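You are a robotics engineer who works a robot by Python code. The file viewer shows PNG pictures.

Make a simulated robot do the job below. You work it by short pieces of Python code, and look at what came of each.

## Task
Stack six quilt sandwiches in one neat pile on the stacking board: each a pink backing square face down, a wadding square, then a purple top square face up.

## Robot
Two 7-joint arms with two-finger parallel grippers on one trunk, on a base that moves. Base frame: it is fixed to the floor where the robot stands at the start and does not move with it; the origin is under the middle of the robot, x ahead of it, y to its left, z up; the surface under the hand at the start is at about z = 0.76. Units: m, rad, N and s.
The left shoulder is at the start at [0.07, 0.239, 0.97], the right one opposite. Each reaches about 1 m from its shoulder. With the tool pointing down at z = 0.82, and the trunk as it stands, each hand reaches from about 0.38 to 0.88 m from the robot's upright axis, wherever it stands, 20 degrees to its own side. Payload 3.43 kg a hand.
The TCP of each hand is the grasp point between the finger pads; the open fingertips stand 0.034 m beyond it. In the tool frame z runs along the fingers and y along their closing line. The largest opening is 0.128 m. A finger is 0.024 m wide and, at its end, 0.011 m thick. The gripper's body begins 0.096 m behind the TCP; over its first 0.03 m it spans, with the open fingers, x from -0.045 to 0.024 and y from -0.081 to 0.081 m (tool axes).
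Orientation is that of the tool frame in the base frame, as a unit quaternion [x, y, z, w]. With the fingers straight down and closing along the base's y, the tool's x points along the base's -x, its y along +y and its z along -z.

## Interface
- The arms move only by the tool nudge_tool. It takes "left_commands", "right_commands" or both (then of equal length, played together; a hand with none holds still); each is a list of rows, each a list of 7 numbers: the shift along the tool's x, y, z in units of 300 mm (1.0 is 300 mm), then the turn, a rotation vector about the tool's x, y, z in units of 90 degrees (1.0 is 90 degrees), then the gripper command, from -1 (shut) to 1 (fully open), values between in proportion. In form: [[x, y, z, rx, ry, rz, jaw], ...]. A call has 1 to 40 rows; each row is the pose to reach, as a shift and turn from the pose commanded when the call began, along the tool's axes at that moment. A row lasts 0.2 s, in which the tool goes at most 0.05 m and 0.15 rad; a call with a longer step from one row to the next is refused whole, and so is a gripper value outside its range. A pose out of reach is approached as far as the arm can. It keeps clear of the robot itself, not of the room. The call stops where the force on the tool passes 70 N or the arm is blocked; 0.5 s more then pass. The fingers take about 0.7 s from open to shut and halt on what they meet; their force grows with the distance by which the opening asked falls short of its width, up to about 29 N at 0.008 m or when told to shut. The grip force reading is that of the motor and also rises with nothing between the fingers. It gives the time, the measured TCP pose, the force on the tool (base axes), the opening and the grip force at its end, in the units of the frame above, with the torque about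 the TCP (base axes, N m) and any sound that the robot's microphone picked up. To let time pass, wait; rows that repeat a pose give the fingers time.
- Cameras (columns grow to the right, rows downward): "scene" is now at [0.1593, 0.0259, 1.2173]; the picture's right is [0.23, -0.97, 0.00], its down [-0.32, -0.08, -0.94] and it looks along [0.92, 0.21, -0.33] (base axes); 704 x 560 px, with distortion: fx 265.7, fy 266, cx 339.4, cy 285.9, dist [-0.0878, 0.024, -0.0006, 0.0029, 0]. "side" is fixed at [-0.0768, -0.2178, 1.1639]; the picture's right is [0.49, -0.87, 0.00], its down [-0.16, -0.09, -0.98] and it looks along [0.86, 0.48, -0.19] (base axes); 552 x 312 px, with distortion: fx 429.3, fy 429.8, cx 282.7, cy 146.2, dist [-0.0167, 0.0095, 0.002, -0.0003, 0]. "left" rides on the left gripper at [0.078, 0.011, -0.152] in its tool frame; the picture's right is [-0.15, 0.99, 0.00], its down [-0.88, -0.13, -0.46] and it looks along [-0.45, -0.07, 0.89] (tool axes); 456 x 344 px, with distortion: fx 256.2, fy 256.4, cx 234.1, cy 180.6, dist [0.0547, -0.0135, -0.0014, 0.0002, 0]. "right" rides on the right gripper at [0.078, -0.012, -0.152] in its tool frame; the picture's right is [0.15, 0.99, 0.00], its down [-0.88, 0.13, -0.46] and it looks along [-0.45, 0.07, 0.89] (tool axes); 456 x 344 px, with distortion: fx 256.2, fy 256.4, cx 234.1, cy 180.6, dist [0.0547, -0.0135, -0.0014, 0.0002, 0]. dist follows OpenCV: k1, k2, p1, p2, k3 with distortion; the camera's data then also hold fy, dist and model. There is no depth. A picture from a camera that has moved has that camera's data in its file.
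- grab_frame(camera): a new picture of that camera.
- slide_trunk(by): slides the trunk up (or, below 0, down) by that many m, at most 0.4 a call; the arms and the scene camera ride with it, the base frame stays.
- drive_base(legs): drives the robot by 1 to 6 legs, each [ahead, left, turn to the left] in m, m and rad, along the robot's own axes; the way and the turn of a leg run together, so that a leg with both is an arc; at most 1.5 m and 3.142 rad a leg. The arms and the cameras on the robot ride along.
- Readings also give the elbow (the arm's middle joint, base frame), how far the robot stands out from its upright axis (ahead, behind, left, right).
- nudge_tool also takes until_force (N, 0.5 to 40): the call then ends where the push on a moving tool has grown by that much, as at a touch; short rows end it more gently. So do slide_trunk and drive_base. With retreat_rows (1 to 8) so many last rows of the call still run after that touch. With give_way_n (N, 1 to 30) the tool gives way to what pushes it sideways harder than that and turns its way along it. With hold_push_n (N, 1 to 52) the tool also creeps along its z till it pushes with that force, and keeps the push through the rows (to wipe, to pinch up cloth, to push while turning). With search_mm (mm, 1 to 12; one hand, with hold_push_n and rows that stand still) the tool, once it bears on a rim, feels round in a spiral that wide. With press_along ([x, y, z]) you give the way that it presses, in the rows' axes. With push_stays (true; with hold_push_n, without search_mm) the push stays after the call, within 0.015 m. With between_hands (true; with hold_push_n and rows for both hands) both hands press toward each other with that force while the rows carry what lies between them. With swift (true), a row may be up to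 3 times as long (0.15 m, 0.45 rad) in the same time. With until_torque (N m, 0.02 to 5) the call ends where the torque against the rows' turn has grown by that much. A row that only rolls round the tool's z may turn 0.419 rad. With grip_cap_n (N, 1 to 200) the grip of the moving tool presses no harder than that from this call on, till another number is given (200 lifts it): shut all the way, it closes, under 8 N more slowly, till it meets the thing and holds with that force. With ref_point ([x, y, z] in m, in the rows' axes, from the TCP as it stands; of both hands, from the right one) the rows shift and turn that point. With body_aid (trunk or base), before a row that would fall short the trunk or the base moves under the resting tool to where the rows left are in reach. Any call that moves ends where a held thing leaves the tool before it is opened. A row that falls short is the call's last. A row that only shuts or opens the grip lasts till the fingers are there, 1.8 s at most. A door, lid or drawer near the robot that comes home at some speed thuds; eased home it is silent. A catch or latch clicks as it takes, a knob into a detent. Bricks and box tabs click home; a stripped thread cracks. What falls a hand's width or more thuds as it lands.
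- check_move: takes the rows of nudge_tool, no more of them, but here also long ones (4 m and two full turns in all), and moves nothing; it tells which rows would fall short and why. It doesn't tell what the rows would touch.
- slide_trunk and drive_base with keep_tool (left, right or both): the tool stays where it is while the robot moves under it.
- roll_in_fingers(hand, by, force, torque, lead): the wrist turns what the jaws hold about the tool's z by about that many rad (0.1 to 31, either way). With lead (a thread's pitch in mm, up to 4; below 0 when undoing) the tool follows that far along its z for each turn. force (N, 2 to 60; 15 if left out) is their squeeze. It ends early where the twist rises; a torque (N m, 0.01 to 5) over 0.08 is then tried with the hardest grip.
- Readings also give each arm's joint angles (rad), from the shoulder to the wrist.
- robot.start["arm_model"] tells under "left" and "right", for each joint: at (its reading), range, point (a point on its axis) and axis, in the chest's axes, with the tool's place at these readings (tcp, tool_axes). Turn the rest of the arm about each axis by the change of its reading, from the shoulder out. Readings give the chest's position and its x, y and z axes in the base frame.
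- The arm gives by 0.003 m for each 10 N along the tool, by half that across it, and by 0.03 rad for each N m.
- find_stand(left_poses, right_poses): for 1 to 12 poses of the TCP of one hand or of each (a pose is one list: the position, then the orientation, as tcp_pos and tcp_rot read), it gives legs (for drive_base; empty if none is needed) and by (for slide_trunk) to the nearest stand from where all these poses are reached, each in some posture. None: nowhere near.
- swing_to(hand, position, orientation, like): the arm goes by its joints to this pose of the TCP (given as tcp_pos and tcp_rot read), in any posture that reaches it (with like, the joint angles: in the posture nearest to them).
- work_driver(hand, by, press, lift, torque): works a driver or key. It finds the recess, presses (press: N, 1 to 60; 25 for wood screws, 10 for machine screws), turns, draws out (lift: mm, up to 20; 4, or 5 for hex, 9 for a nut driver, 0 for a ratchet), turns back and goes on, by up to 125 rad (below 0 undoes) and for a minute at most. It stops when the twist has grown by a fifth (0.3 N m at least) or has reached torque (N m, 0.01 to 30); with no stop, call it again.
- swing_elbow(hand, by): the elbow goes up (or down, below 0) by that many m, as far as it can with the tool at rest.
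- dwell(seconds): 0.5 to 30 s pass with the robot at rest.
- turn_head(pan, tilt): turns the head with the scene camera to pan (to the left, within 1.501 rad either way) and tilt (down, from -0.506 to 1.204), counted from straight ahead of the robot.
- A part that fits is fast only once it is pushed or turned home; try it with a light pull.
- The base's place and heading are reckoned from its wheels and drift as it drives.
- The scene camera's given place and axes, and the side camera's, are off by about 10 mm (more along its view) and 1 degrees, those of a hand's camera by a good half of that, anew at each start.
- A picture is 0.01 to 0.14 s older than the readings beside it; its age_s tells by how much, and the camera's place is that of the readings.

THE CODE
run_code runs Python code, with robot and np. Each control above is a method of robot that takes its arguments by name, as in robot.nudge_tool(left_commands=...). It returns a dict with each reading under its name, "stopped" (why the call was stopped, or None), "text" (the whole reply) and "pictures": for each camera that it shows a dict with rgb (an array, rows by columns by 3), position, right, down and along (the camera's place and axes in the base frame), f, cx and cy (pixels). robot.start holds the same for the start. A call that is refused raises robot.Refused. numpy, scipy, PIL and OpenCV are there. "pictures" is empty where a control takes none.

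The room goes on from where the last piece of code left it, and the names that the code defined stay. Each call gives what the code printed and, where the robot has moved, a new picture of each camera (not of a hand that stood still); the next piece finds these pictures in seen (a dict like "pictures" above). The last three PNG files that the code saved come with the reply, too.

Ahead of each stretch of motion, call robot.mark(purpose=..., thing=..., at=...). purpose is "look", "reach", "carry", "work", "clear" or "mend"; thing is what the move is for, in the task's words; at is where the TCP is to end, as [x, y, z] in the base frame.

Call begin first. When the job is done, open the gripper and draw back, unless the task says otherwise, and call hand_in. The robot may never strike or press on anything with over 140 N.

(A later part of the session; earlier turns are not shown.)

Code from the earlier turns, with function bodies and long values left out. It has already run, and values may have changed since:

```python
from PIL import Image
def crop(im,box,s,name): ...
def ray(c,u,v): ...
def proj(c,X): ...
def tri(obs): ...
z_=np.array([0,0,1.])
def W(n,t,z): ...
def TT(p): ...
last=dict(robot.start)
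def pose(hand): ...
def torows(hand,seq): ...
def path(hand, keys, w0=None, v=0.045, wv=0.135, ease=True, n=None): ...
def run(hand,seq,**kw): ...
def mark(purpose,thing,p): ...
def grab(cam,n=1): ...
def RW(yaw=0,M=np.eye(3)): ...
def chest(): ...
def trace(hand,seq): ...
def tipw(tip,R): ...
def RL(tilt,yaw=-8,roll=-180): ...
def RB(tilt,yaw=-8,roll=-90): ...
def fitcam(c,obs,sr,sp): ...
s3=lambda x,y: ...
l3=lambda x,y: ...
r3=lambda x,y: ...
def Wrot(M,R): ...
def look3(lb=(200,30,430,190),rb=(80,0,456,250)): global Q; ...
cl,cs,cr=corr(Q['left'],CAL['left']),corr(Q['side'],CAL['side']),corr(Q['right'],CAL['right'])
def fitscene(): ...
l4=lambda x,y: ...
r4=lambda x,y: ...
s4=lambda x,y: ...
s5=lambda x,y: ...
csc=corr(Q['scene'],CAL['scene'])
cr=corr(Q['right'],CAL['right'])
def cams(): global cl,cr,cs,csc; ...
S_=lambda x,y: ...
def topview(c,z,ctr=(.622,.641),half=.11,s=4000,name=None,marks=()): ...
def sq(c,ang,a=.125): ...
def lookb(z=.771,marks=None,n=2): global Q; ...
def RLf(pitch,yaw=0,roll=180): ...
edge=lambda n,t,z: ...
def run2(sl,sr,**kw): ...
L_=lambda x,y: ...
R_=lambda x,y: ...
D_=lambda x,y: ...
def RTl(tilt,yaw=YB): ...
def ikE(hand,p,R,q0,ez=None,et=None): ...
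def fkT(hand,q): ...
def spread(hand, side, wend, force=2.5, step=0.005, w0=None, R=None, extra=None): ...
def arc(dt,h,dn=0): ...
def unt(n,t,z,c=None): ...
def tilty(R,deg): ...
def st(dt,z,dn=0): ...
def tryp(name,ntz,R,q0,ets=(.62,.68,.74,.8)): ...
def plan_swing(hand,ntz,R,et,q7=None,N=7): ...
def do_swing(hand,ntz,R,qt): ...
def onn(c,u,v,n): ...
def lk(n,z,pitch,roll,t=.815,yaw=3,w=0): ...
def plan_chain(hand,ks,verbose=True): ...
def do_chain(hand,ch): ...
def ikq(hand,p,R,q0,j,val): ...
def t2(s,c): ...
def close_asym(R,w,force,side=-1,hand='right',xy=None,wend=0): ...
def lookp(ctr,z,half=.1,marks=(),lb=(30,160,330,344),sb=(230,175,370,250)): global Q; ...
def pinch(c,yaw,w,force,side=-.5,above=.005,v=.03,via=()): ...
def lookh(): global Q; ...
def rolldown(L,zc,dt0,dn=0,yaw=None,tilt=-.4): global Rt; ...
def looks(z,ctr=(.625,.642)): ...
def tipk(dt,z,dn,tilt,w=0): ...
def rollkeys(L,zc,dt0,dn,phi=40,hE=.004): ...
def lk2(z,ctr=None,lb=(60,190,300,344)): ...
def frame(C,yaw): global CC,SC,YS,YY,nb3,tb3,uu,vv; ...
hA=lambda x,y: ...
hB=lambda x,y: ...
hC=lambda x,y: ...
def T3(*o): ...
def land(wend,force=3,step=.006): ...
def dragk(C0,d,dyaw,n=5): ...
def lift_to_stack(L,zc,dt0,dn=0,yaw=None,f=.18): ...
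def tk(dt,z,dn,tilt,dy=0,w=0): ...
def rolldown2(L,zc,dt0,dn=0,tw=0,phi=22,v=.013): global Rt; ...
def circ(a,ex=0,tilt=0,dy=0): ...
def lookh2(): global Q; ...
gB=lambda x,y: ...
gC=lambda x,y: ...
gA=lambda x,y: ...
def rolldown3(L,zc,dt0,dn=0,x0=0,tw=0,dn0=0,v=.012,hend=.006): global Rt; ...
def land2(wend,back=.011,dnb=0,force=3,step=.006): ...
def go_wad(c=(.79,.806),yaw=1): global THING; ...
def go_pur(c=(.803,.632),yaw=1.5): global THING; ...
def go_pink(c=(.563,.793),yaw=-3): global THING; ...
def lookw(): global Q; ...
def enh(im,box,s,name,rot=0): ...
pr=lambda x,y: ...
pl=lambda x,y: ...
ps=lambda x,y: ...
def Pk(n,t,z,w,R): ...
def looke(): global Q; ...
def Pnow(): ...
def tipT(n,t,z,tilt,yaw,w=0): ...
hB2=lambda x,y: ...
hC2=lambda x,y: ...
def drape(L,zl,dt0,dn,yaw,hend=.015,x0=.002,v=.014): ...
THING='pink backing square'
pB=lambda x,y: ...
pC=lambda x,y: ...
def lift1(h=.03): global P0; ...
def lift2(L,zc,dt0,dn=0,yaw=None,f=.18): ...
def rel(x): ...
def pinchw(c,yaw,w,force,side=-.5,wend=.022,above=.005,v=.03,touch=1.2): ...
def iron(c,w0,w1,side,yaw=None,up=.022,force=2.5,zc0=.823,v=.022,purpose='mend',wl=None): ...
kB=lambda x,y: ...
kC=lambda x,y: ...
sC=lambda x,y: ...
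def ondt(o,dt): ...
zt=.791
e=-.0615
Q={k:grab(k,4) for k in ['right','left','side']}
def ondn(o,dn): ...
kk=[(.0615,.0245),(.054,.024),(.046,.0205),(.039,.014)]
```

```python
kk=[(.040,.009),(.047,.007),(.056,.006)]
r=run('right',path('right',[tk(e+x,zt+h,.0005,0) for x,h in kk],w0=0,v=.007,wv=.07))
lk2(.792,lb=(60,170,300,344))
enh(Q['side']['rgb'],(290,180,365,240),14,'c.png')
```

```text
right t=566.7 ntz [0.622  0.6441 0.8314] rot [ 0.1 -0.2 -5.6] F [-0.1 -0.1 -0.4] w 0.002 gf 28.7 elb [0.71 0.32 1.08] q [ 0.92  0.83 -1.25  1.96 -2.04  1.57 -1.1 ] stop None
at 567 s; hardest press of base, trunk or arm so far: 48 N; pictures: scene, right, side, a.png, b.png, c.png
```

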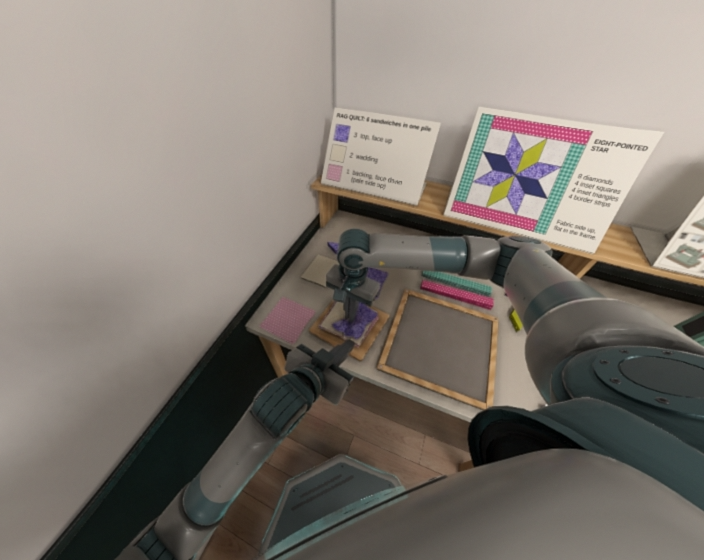

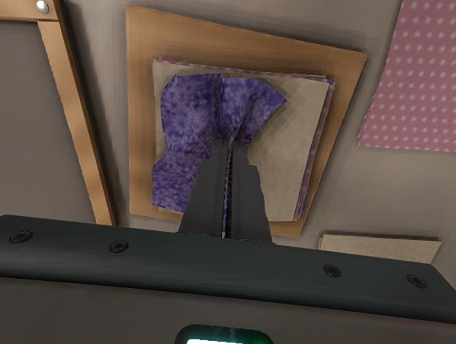

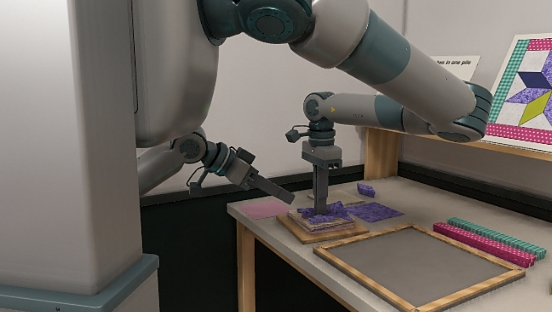

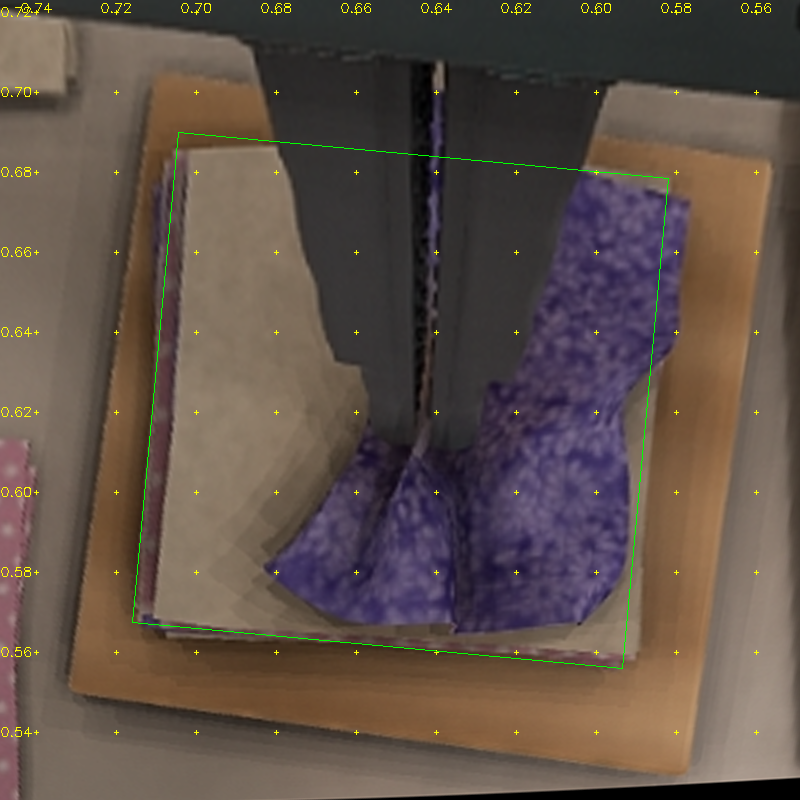

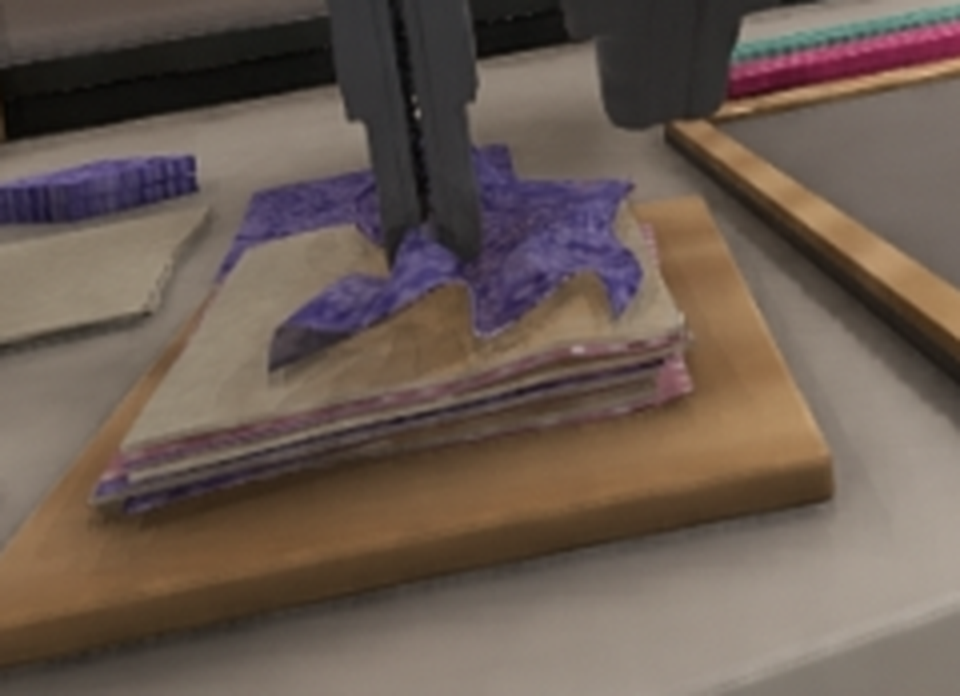

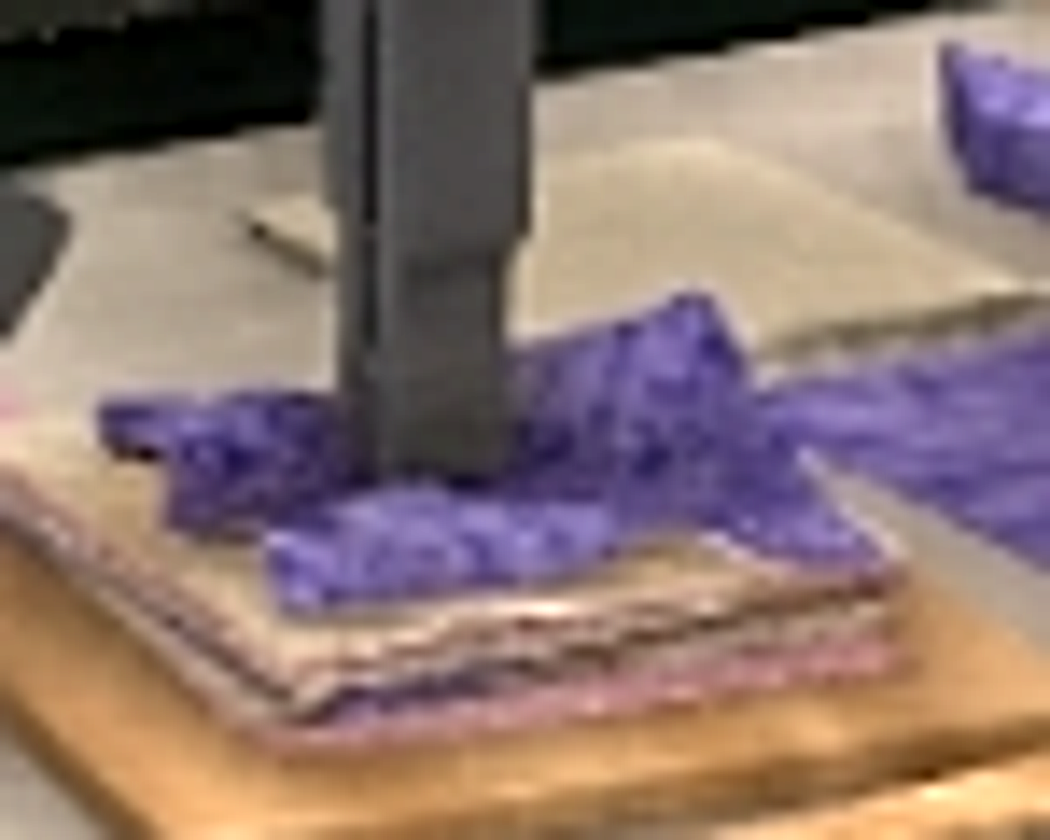

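```python
kk=[(.046,.014),(.044,.028),(.036,.052),(.022,.074),(.014,.085)]
mark('mend',THING,st(e+.014,zt+.085+.034,0))
r=run('right',path('right',[tk(e+x,zt+h,.0005,0) for x,h in kk],w0=0,v=.018,wv=.07))
Q={k:grab(k,4) for k in ['right','left','side','scene']};cams()
topview(csc,.772,ctr=(.68,.33),half=.28,s=1800,name='a.png')
Image.fromarray(Q['left']['rgb']).rotate(180).crop((20,130,456,344)).resize((1308,642),Image.LANCZOS).save('b.png');crop(Q['side']['rgb'],(280,165,552,312),5,'c.png')
```

```text
right t=568.6 ntz [0.6199 0.6009 0.9099] rot [ 0.2 -0.2 -5.1] F [ 0.1 -0.3  0.7] w 0.002 gf 29.1 elb [0.73 0.28 1.12] q [ 0.99  0.95 -1.18  2.16 -1.9   1.67 -1.05] stop None
at 569 s; hardest press of base, trunk or arm so far: 48 N; pictures: scene, right, side, a.png, b.png, c.png
```

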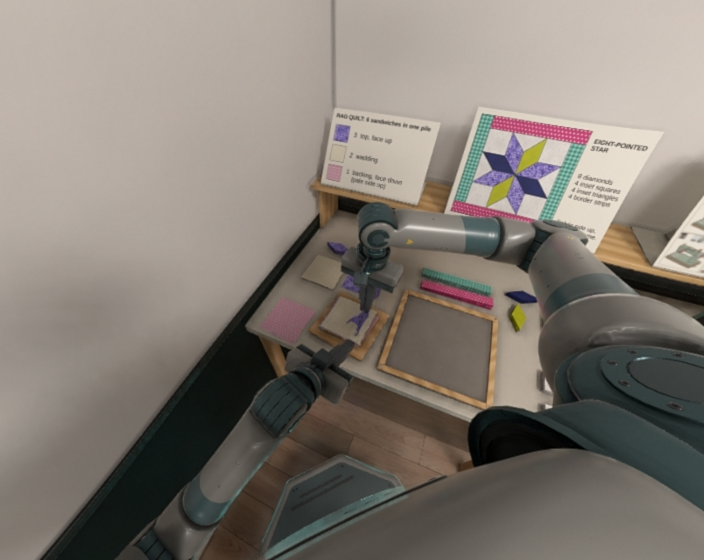

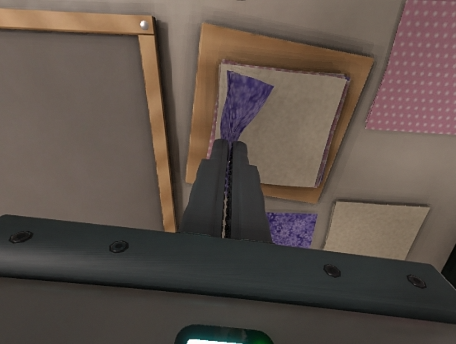

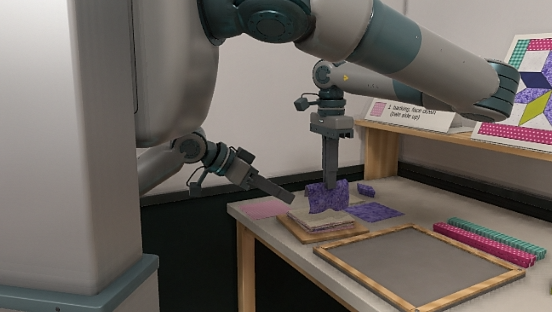

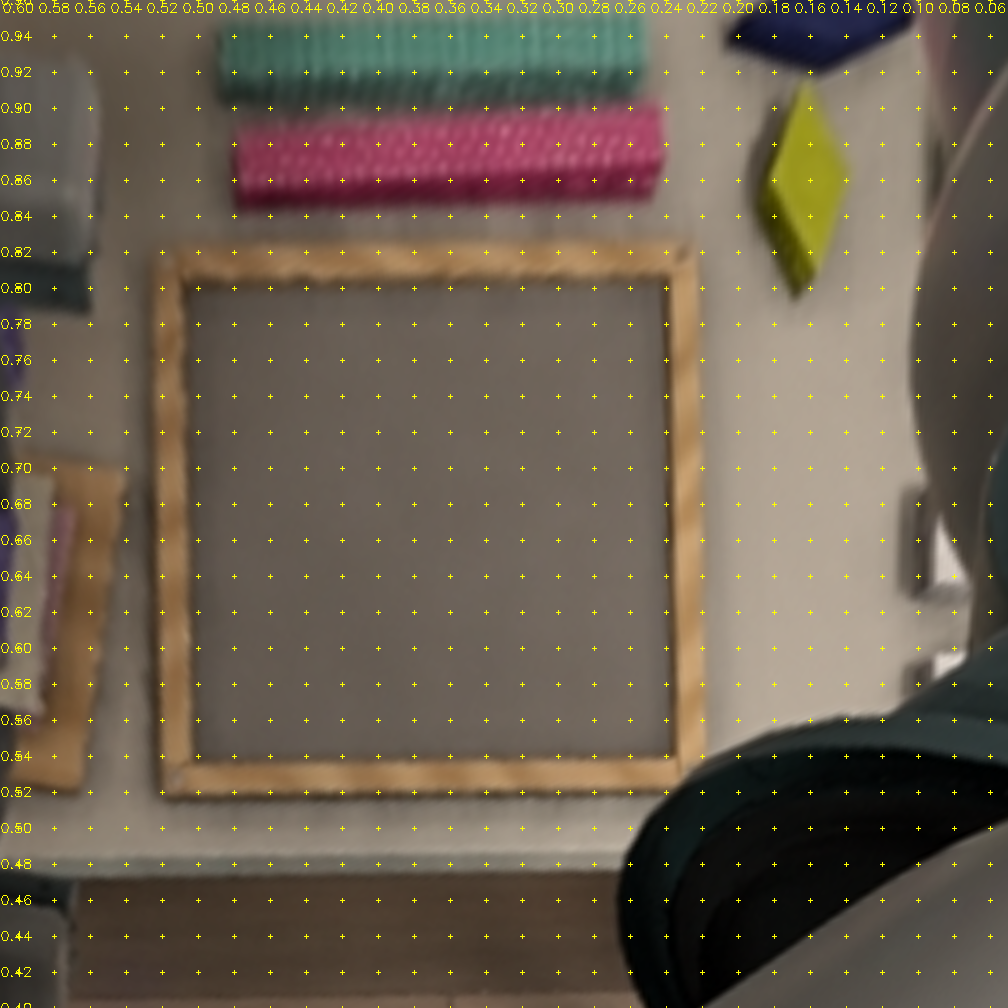

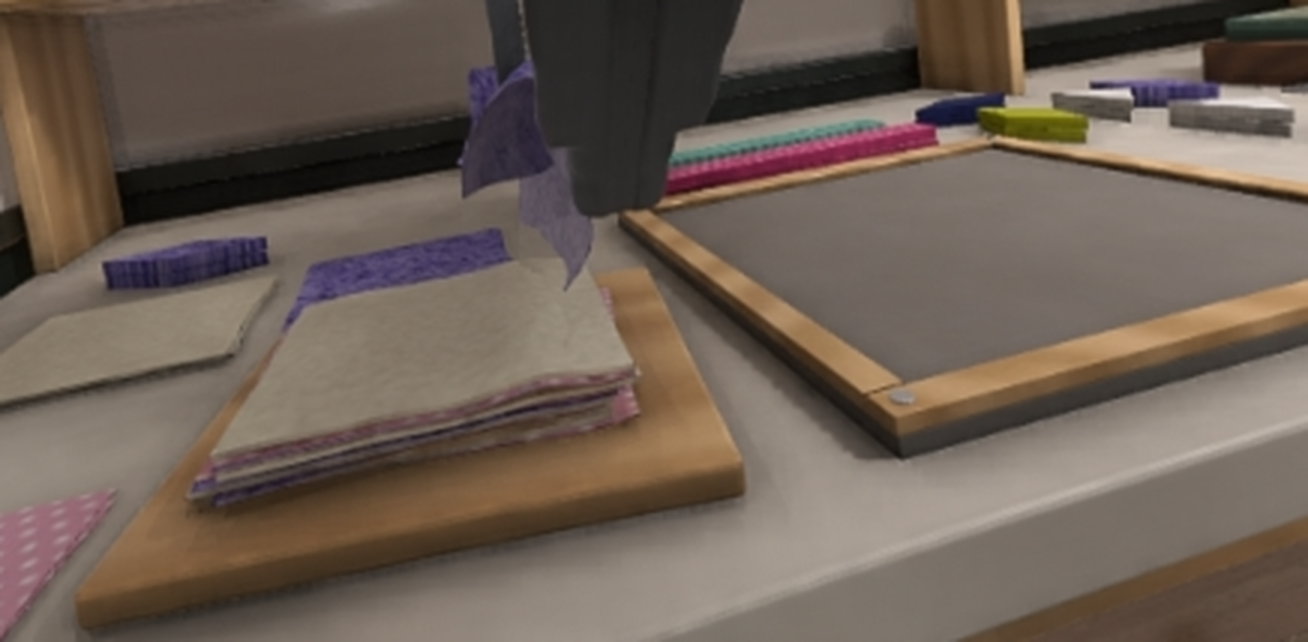

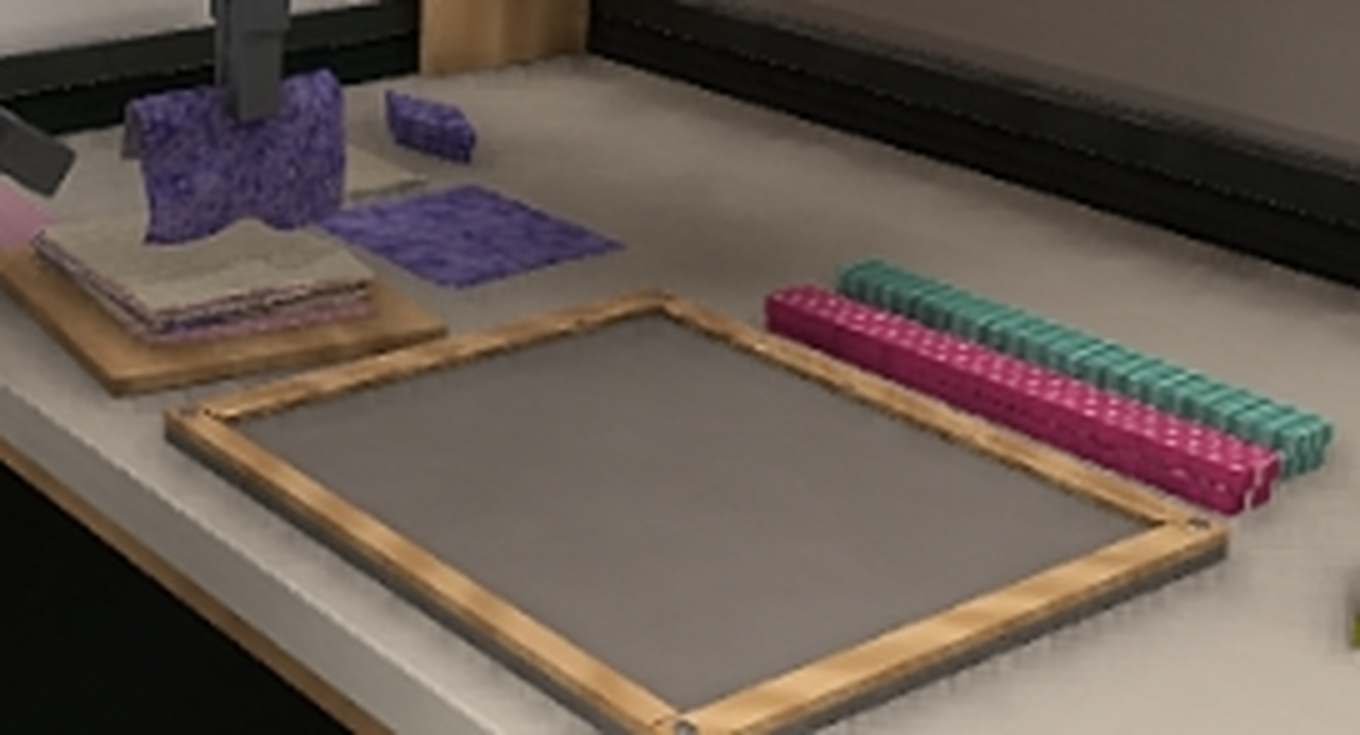

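```python
fB=lambda x,y:(cl,455-(20+x/3-.5),343-(130+y/3-.5));fC=lambda x,y:(cs,280+x/5-.5,165+y/5-.5)
T3(fB(897,420),fC(165,413));T3(fB(902,457),fC(167,440));T3(fB(622,215),fC(660,290));T3(fB(902,398),fC(188,411),(cr,143,23))
topview(cr,.770,ctr=(.64,.56),half=.15,s=3000,name='a.png');
lookh()
topview(cr,.770,ctr=(.64,.56),half=.15,s=3000,name='a.png');
for ks in [[tipT(.74,.53,.768,30,.5,.02)],[tipT(.74,.53,.768,40,.5,.02)]]: print(robot.check_move(right_commands=torows('right',ks))['text'][:200])
```

```text
[0.5218 0.5203 0.7728] [0.0005, 0.0005]
[0.5226 0.5196 0.7607] [0.001, 0.001]
[0.8256 0.5289 0.7667] [0.0022, 0.0022]
[0.5299 0.514  0.7741] [0.0007, 0.0004, 0.0006]
every row is in reach
every row is in reach
at 569 s; hardest press of base, trunk or arm so far: 48 N; pictures: scene, side, b.png, c.png, a.png
```

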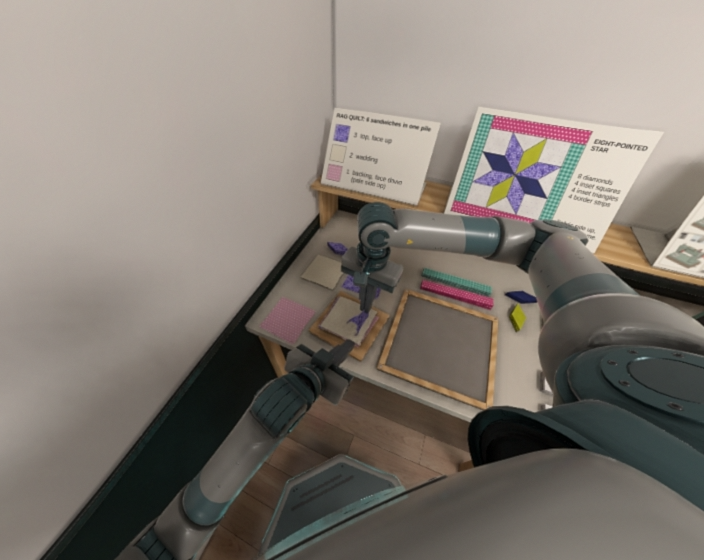

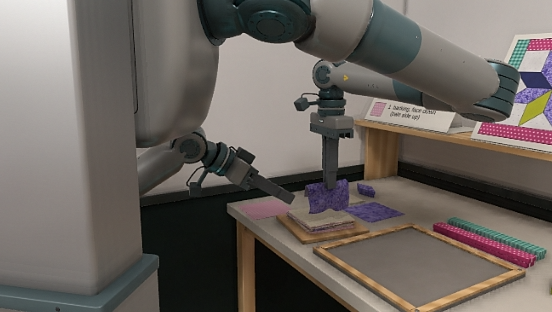

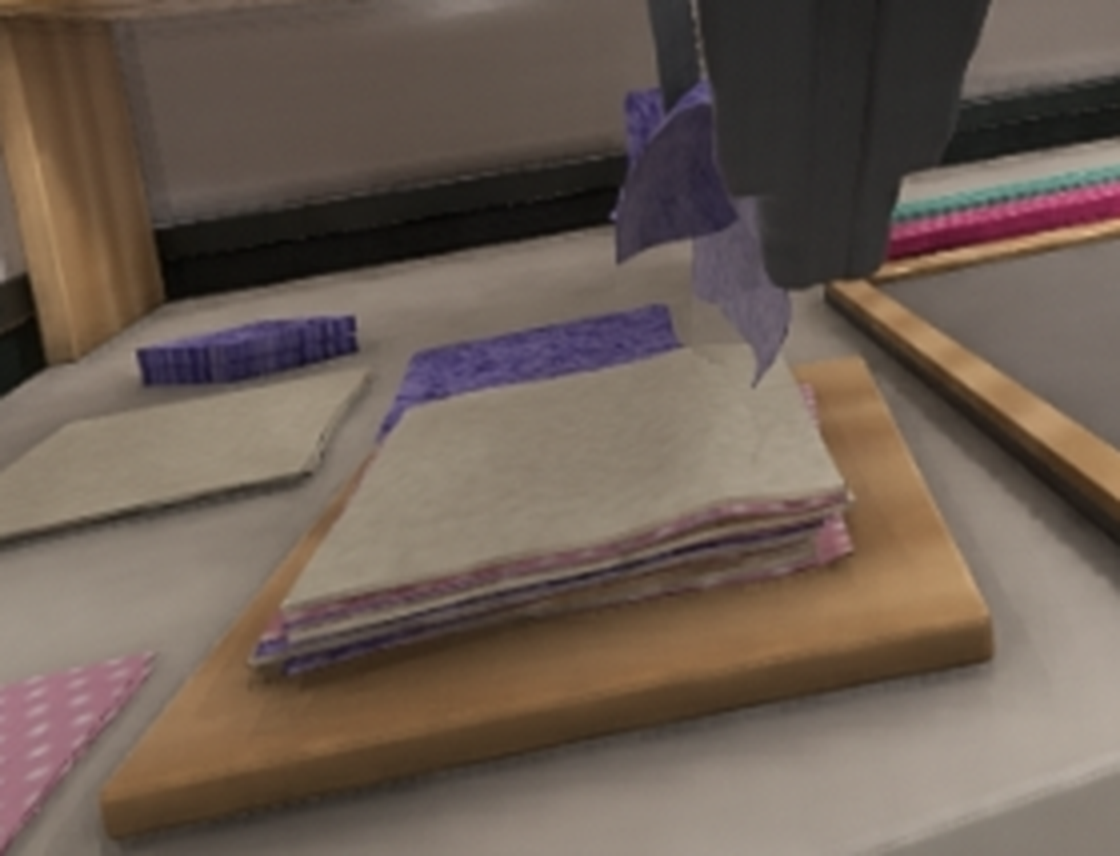

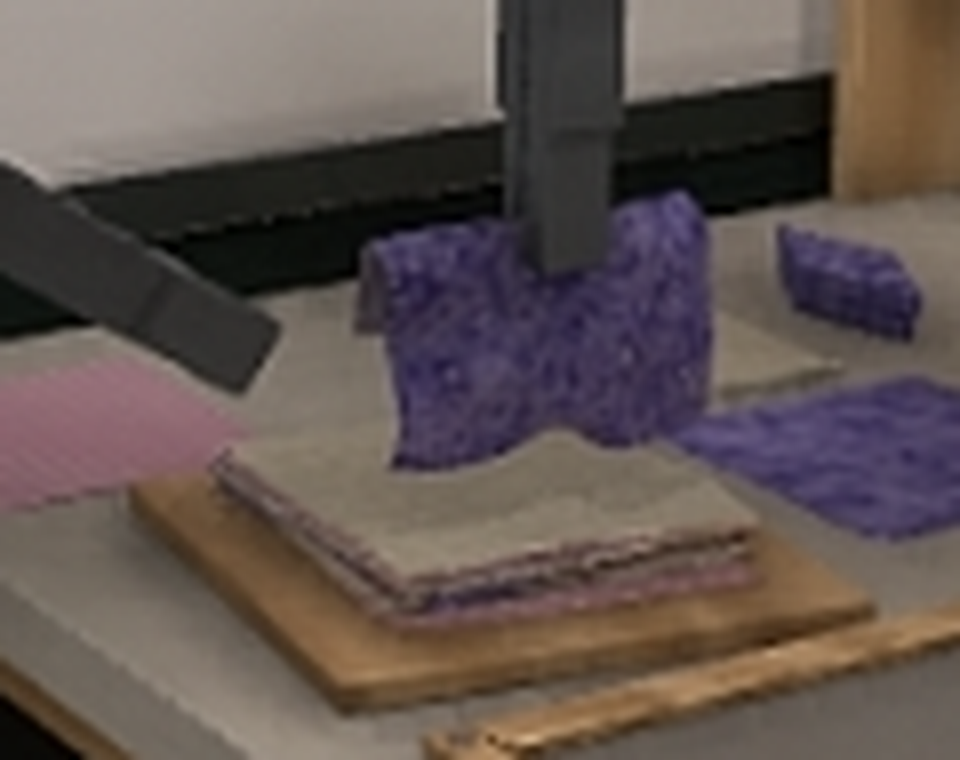

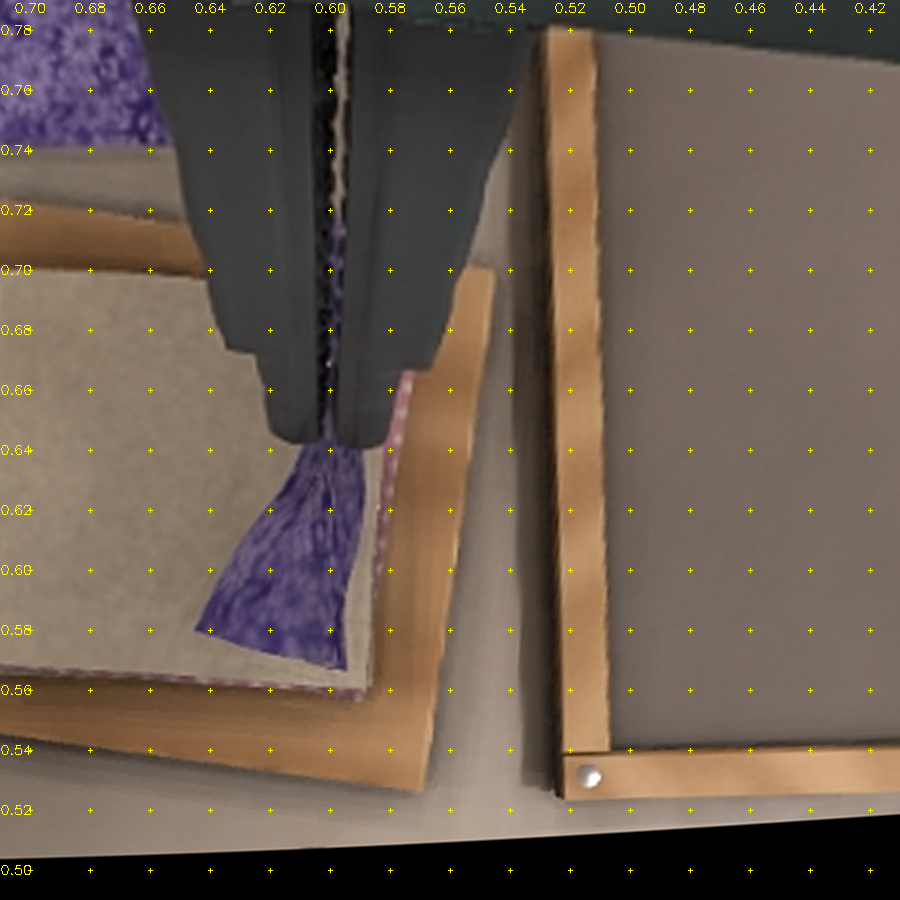

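```python
n0=.736;tb=.5262;zb=.772;yw=1.2
mark('mend',THING,W(n0,tb-.038,zb+.016+.034))
ks=[tipT(.67,.565,.872,0,-2),tipT(.725,.536,.850,0,yw),tipT(n0,.5315,.832,0,yw),tipT(n0,.530,.820,0,yw)]
s1=path('right',ks,w0=0,v=.028)
r=run('right',s1)
r=run('right',path('right',[tipT(n0,tb-x,zb+h,0,yw) for x,h in [(.004,.0455),(.013,.042),(.025,.034),(.034,.023),(.038,.016)]],w0=0,v=.013))
def lookf(z=.773):
    global Q
    Q={k:grab(k,4) for k in ['right','left','side']};cams()
    topview(cr,z,ctr=(.735,.51),half=.09,s=4500,name='a.png')
    enh(Q['left']['rgb'],(200,170,330,250),9,'b.png',180);enh(Q['side']['rgb'],(355,195,435,255),13,'c.png')
lookf()
```

```text
right t=571.1 ntz [0.7345 0.5297 0.8535] rot [0.  0.4 1.3] F [ 0.6 -0.1  0.1] w 0.002 gf 28.9 elb [0.72 0.2  1.15] q [ 0.89  1.15 -1.18  1.93 -1.9   1.44 -1.54] stop None
right t=572.9 ntz [0.7367 0.4891 0.8204] rot [ 0.3 -0.2  1.3] F [ 0.4 -0.  -0.1] w 0.002 gf 29.3 elb [0.71 0.16 1.15] q [ 0.8   1.22 -1.19  1.94 -1.94  1.33 -1.57] stop None
at 573 s; hardest press of base, trunk or arm so far: 48 N; pictures: scene, right, side, a.png, b.png, c.png
```

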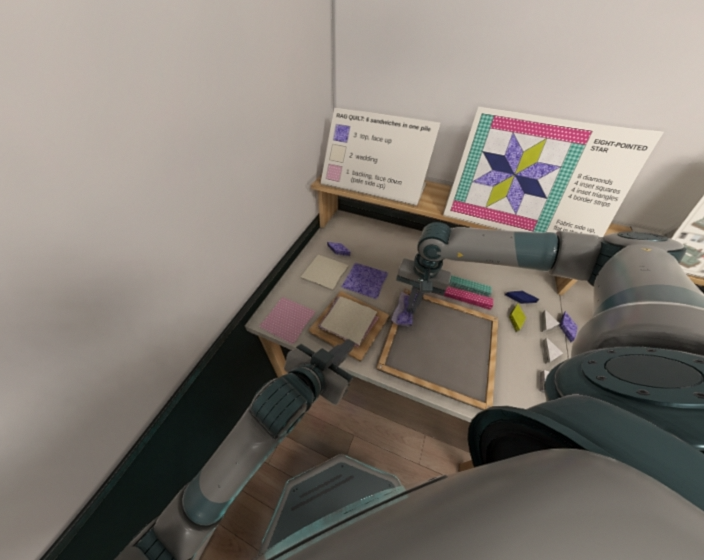

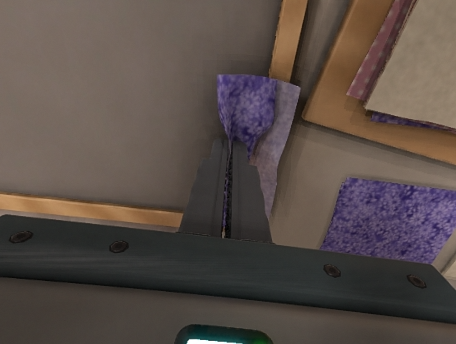

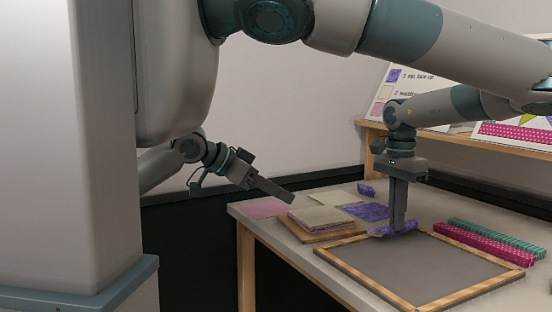

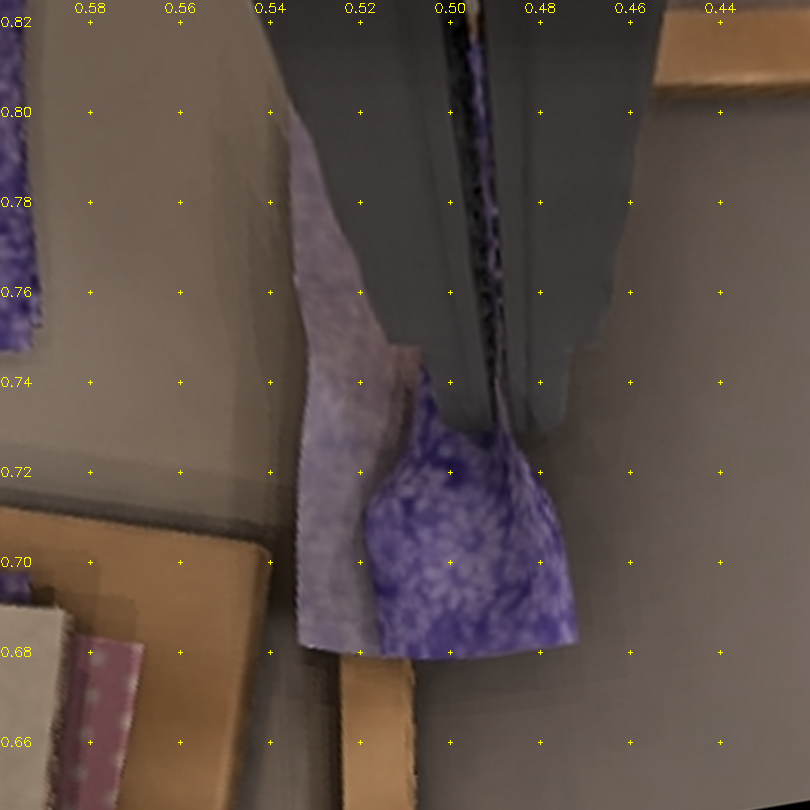

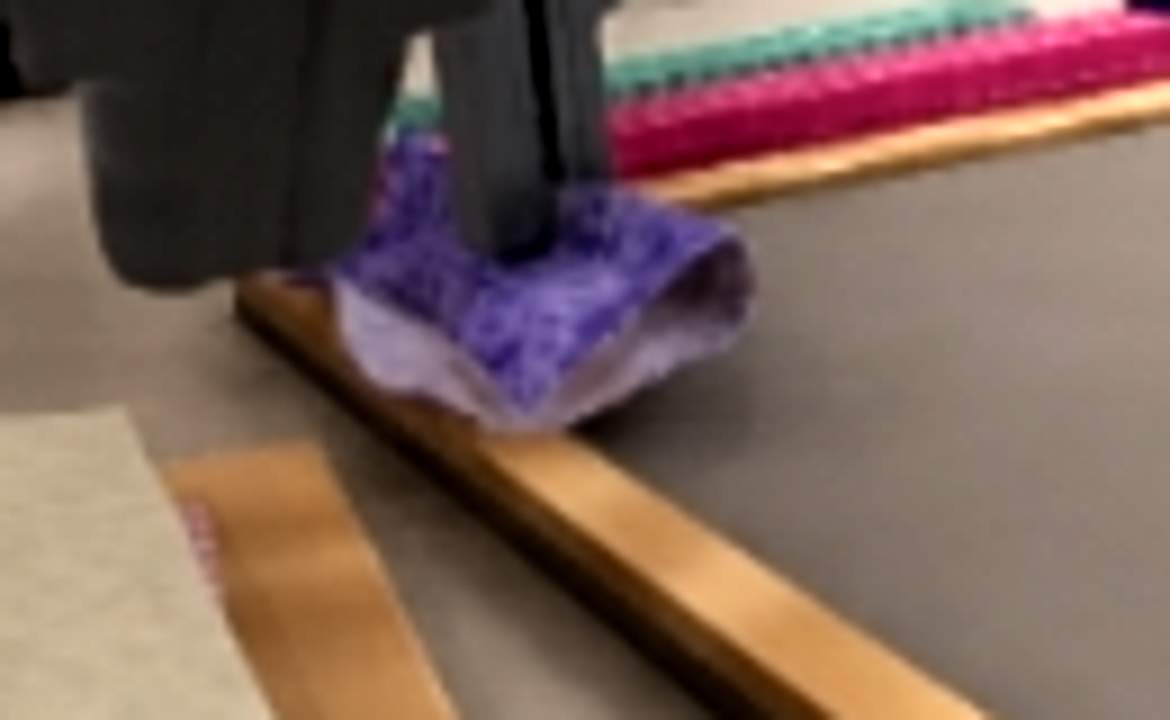

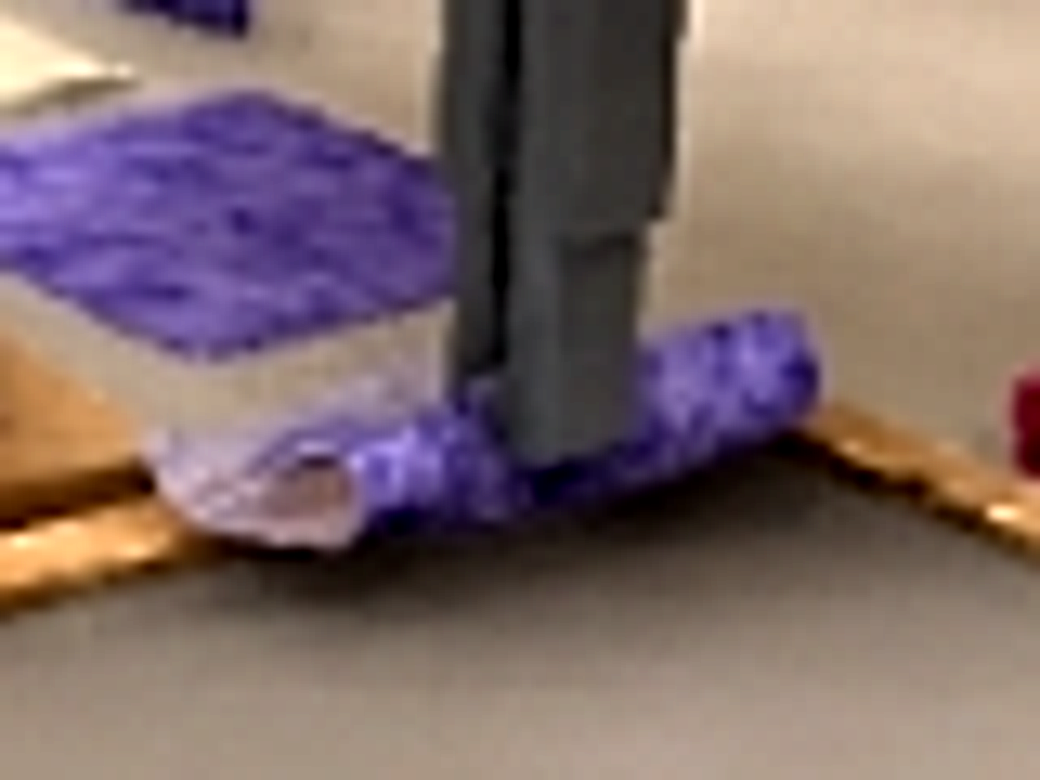

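```python
R=RW(yw)
ks=[tipT(n0,.4935,.782,0,yw),tipT(n0,.4955,.7795,0,yw)]
seq=path('right',ks,w0=0,v=.005)
pe=seq[-1][0]
seq+=[(pe,R,.008),(pe+z_*.002,R,.016)]
r=run('right',seq)
mark('mend',THING,tipT(n0,.535,.772,35,yw,.024)[0])
r=run('right',path('right',[(pe+z_*.028,R,.02),tipT(n0,.525,.822,18,yw,.024),tipT(n0,.552,.806,35,yw,.024)],v=.025))
lookf()
```

```text
right t=574.4 ntz [0.7362 0.4948 0.8168] rot [-0.3 -0.1  1.1] F [ 0.1 -0.7  0.1] w 0.0162 gf 0.0 elb [0.71 0.17 1.15] q [ 0.82  1.2  -1.22  1.93 -1.95  1.33 -1.56] stop None
right t=576.6 ntz [0.7349 0.5722 0.8337] rot [-35.2  -0.    1.2] F [-0.5 -0.3 -0.2] w 0.0234 gf 0.0 elb [0.72 0.38 1.12] q [ 1.14  0.73 -1.51  1.47 -1.83  1.93 -1.52] stop None
at 577 s; hardest press of base, trunk or arm so far: 48 N; pictures: scene, right, side, a.png, b.png, c.png
```

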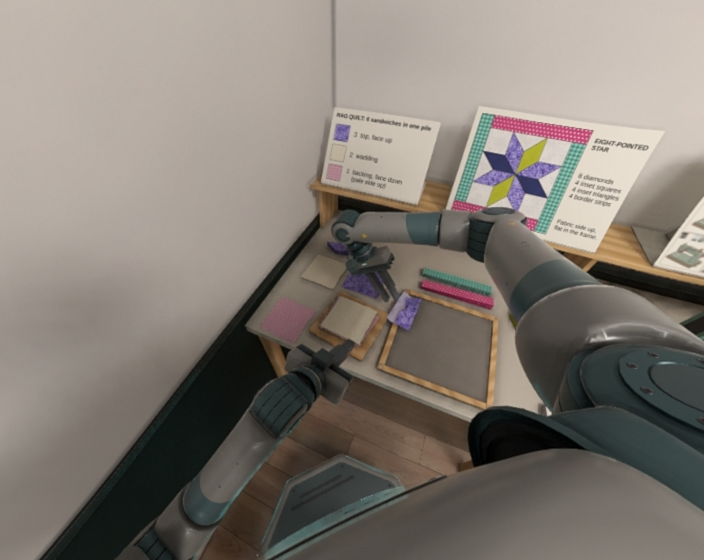

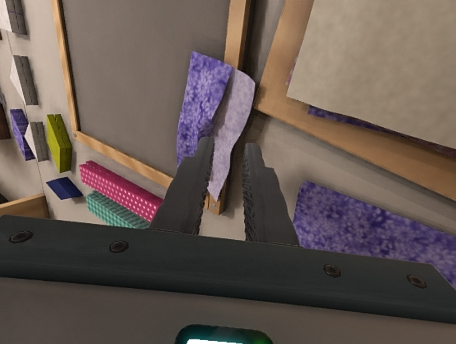

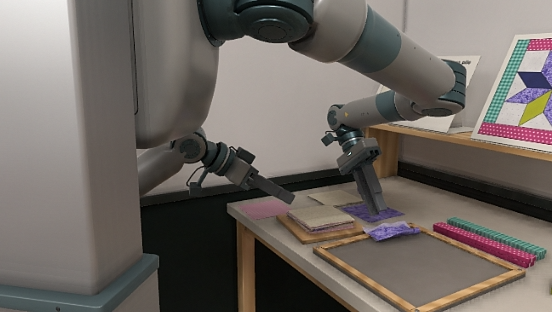

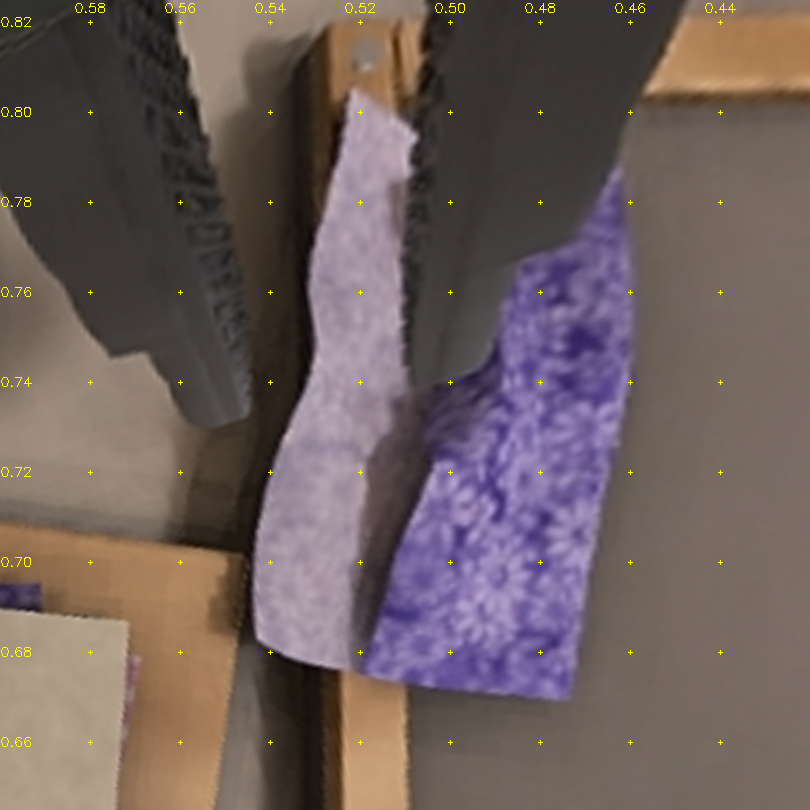

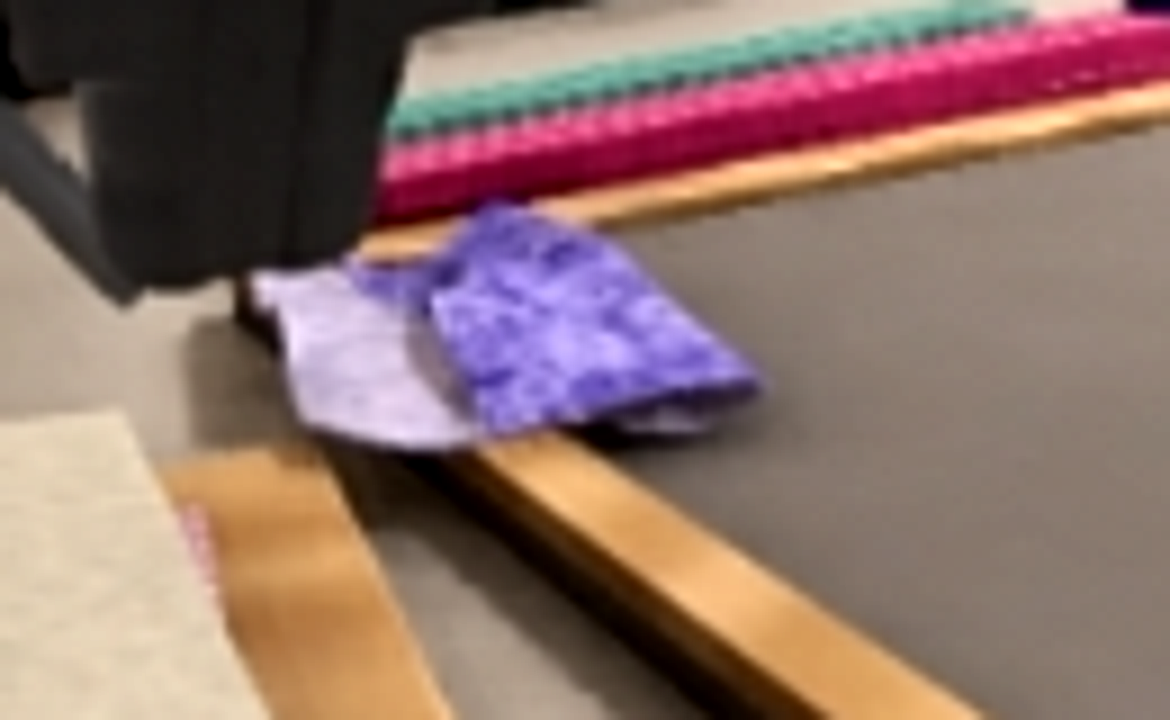

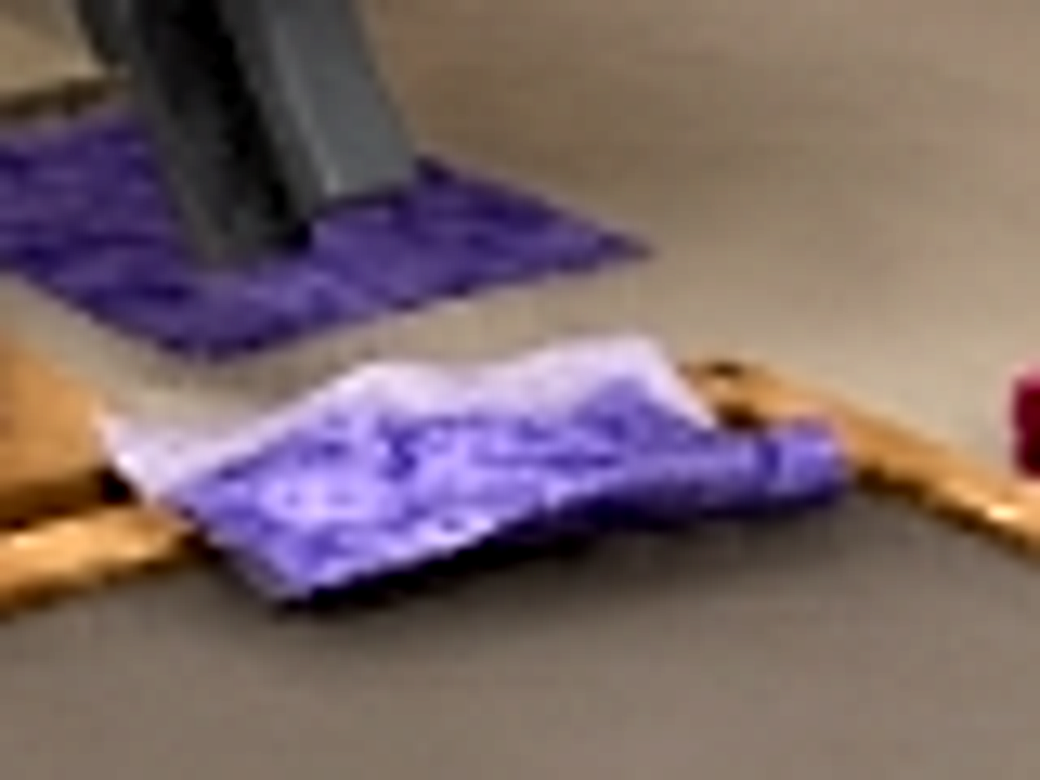

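```python
def tA(x,y,z=.773,ctr=(.735,.51),half=.09,s=4500):
    u,v=proj(cr,W(ctr[0]+half-y/s,ctr[1]+half-x/s,z))[0];return (cr,u,v)
gB=lambda x,y:(cl,455-(200+x/9-.5),343-(170+y/9-.5));gC=lambda x,y:(cs,355+x/13-.5,195+y/13-.5)
T3(tA(257,640),gB(300,425),gC(100,410));T3(tA(352,88),gB(252,275),gC(650,338))
for xy in [(257,540),(275,460),(295,410),(312,365),(313,320),(310,280)]:
    best=None
    for sxy in [(200,440),(250,425),(290,410),(330,385),(375,365),(420,368),(470,368),(520,355),(570,342)]:
        X,er=tri([tA(*xy),gC(*sxy)])
        if best is None or er[0]<best[1]: best=(TT(X).round(4),er[0],sxy)
    u,v=proj(cl,W(*best[0]))[0];print(xy,best,((455-u+.5-200)*9).round(),((343-v+.5-170)*9).round())
```

```text
[0.6825 0.5496 0.7802] [0.0023, 0.0032, 0.0023]
[0.8011 0.5289 0.777 ] [0.0036, 0.0036, 0.0022]
(257, 540) (array([0.7037, 0.5429, 0.7705]), 0.0021, (200, 440)) 332.0 443.0
(275, 460) (array([0.7217, 0.5399, 0.7734]), 0.0011, (290, 410)) 319.0 396.0
(295, 410) (array([0.7306, 0.5384, 0.7774]), 0.0017, (330, 385)) 311.0 360.0
(312, 365) (array([0.7394, 0.5363, 0.7801]), 0.0014, (375, 365)) 308.0 333.0
(313, 320) (array([0.7497, 0.5349, 0.7781]), 0.0017, (420, 368)) 302.0 329.0
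(310, 280) (array([0.7603, 0.5336, 0.7759]), 0.0009, (470, 368)) 296.0 326.0
at 577 s; hardest press of base, trunk or arm so far: 48 N; pictures: none, as the robot has not moved
```

```python
Re=RTl(35,-8)
def PkL(n,t,z,w,R): return (W(n,t,z)-R[:,1]*w/2-.034*R[:,2],R,w)
mark('mend',THING,PkL(.7405,.530,.772,.014,Re)[0])
r=run('right',path('right',[PkL(.743,.551,.789,.016,Re),PkL(.742,.5405,.7735,.014,Re),PkL(.7415,.536,.7712,.014,Re),PkL(.7405,.5305,.7718,.014,Re)],v=.009,wv=.06))
p,R=pose('right');print('lower tip',TT(p+.034*R[:,2]+R[:,1]*last['right_width']/2).round(4))
lookf();enh(Q['right']['rgb'],(160,50,300,200),7,'a.png')
```

```text
right t=578.4 ntz [0.7436 0.5438 0.8037] rot [-34.5   2.2  -7.7] F [ 0.2 -0.2  0. ] w 0.0143 gf 0.1 elb [0.73 0.36 1.13] q [ 1.15  0.78 -1.6   1.42 -1.75  1.8  -1.43] stop None
lower tip [0.7419 0.5305 0.7716]
at 578 s; hardest press of base, trunk or arm so far: 48 N; pictures: scene, right, side, b.png, c.png, a.png
```

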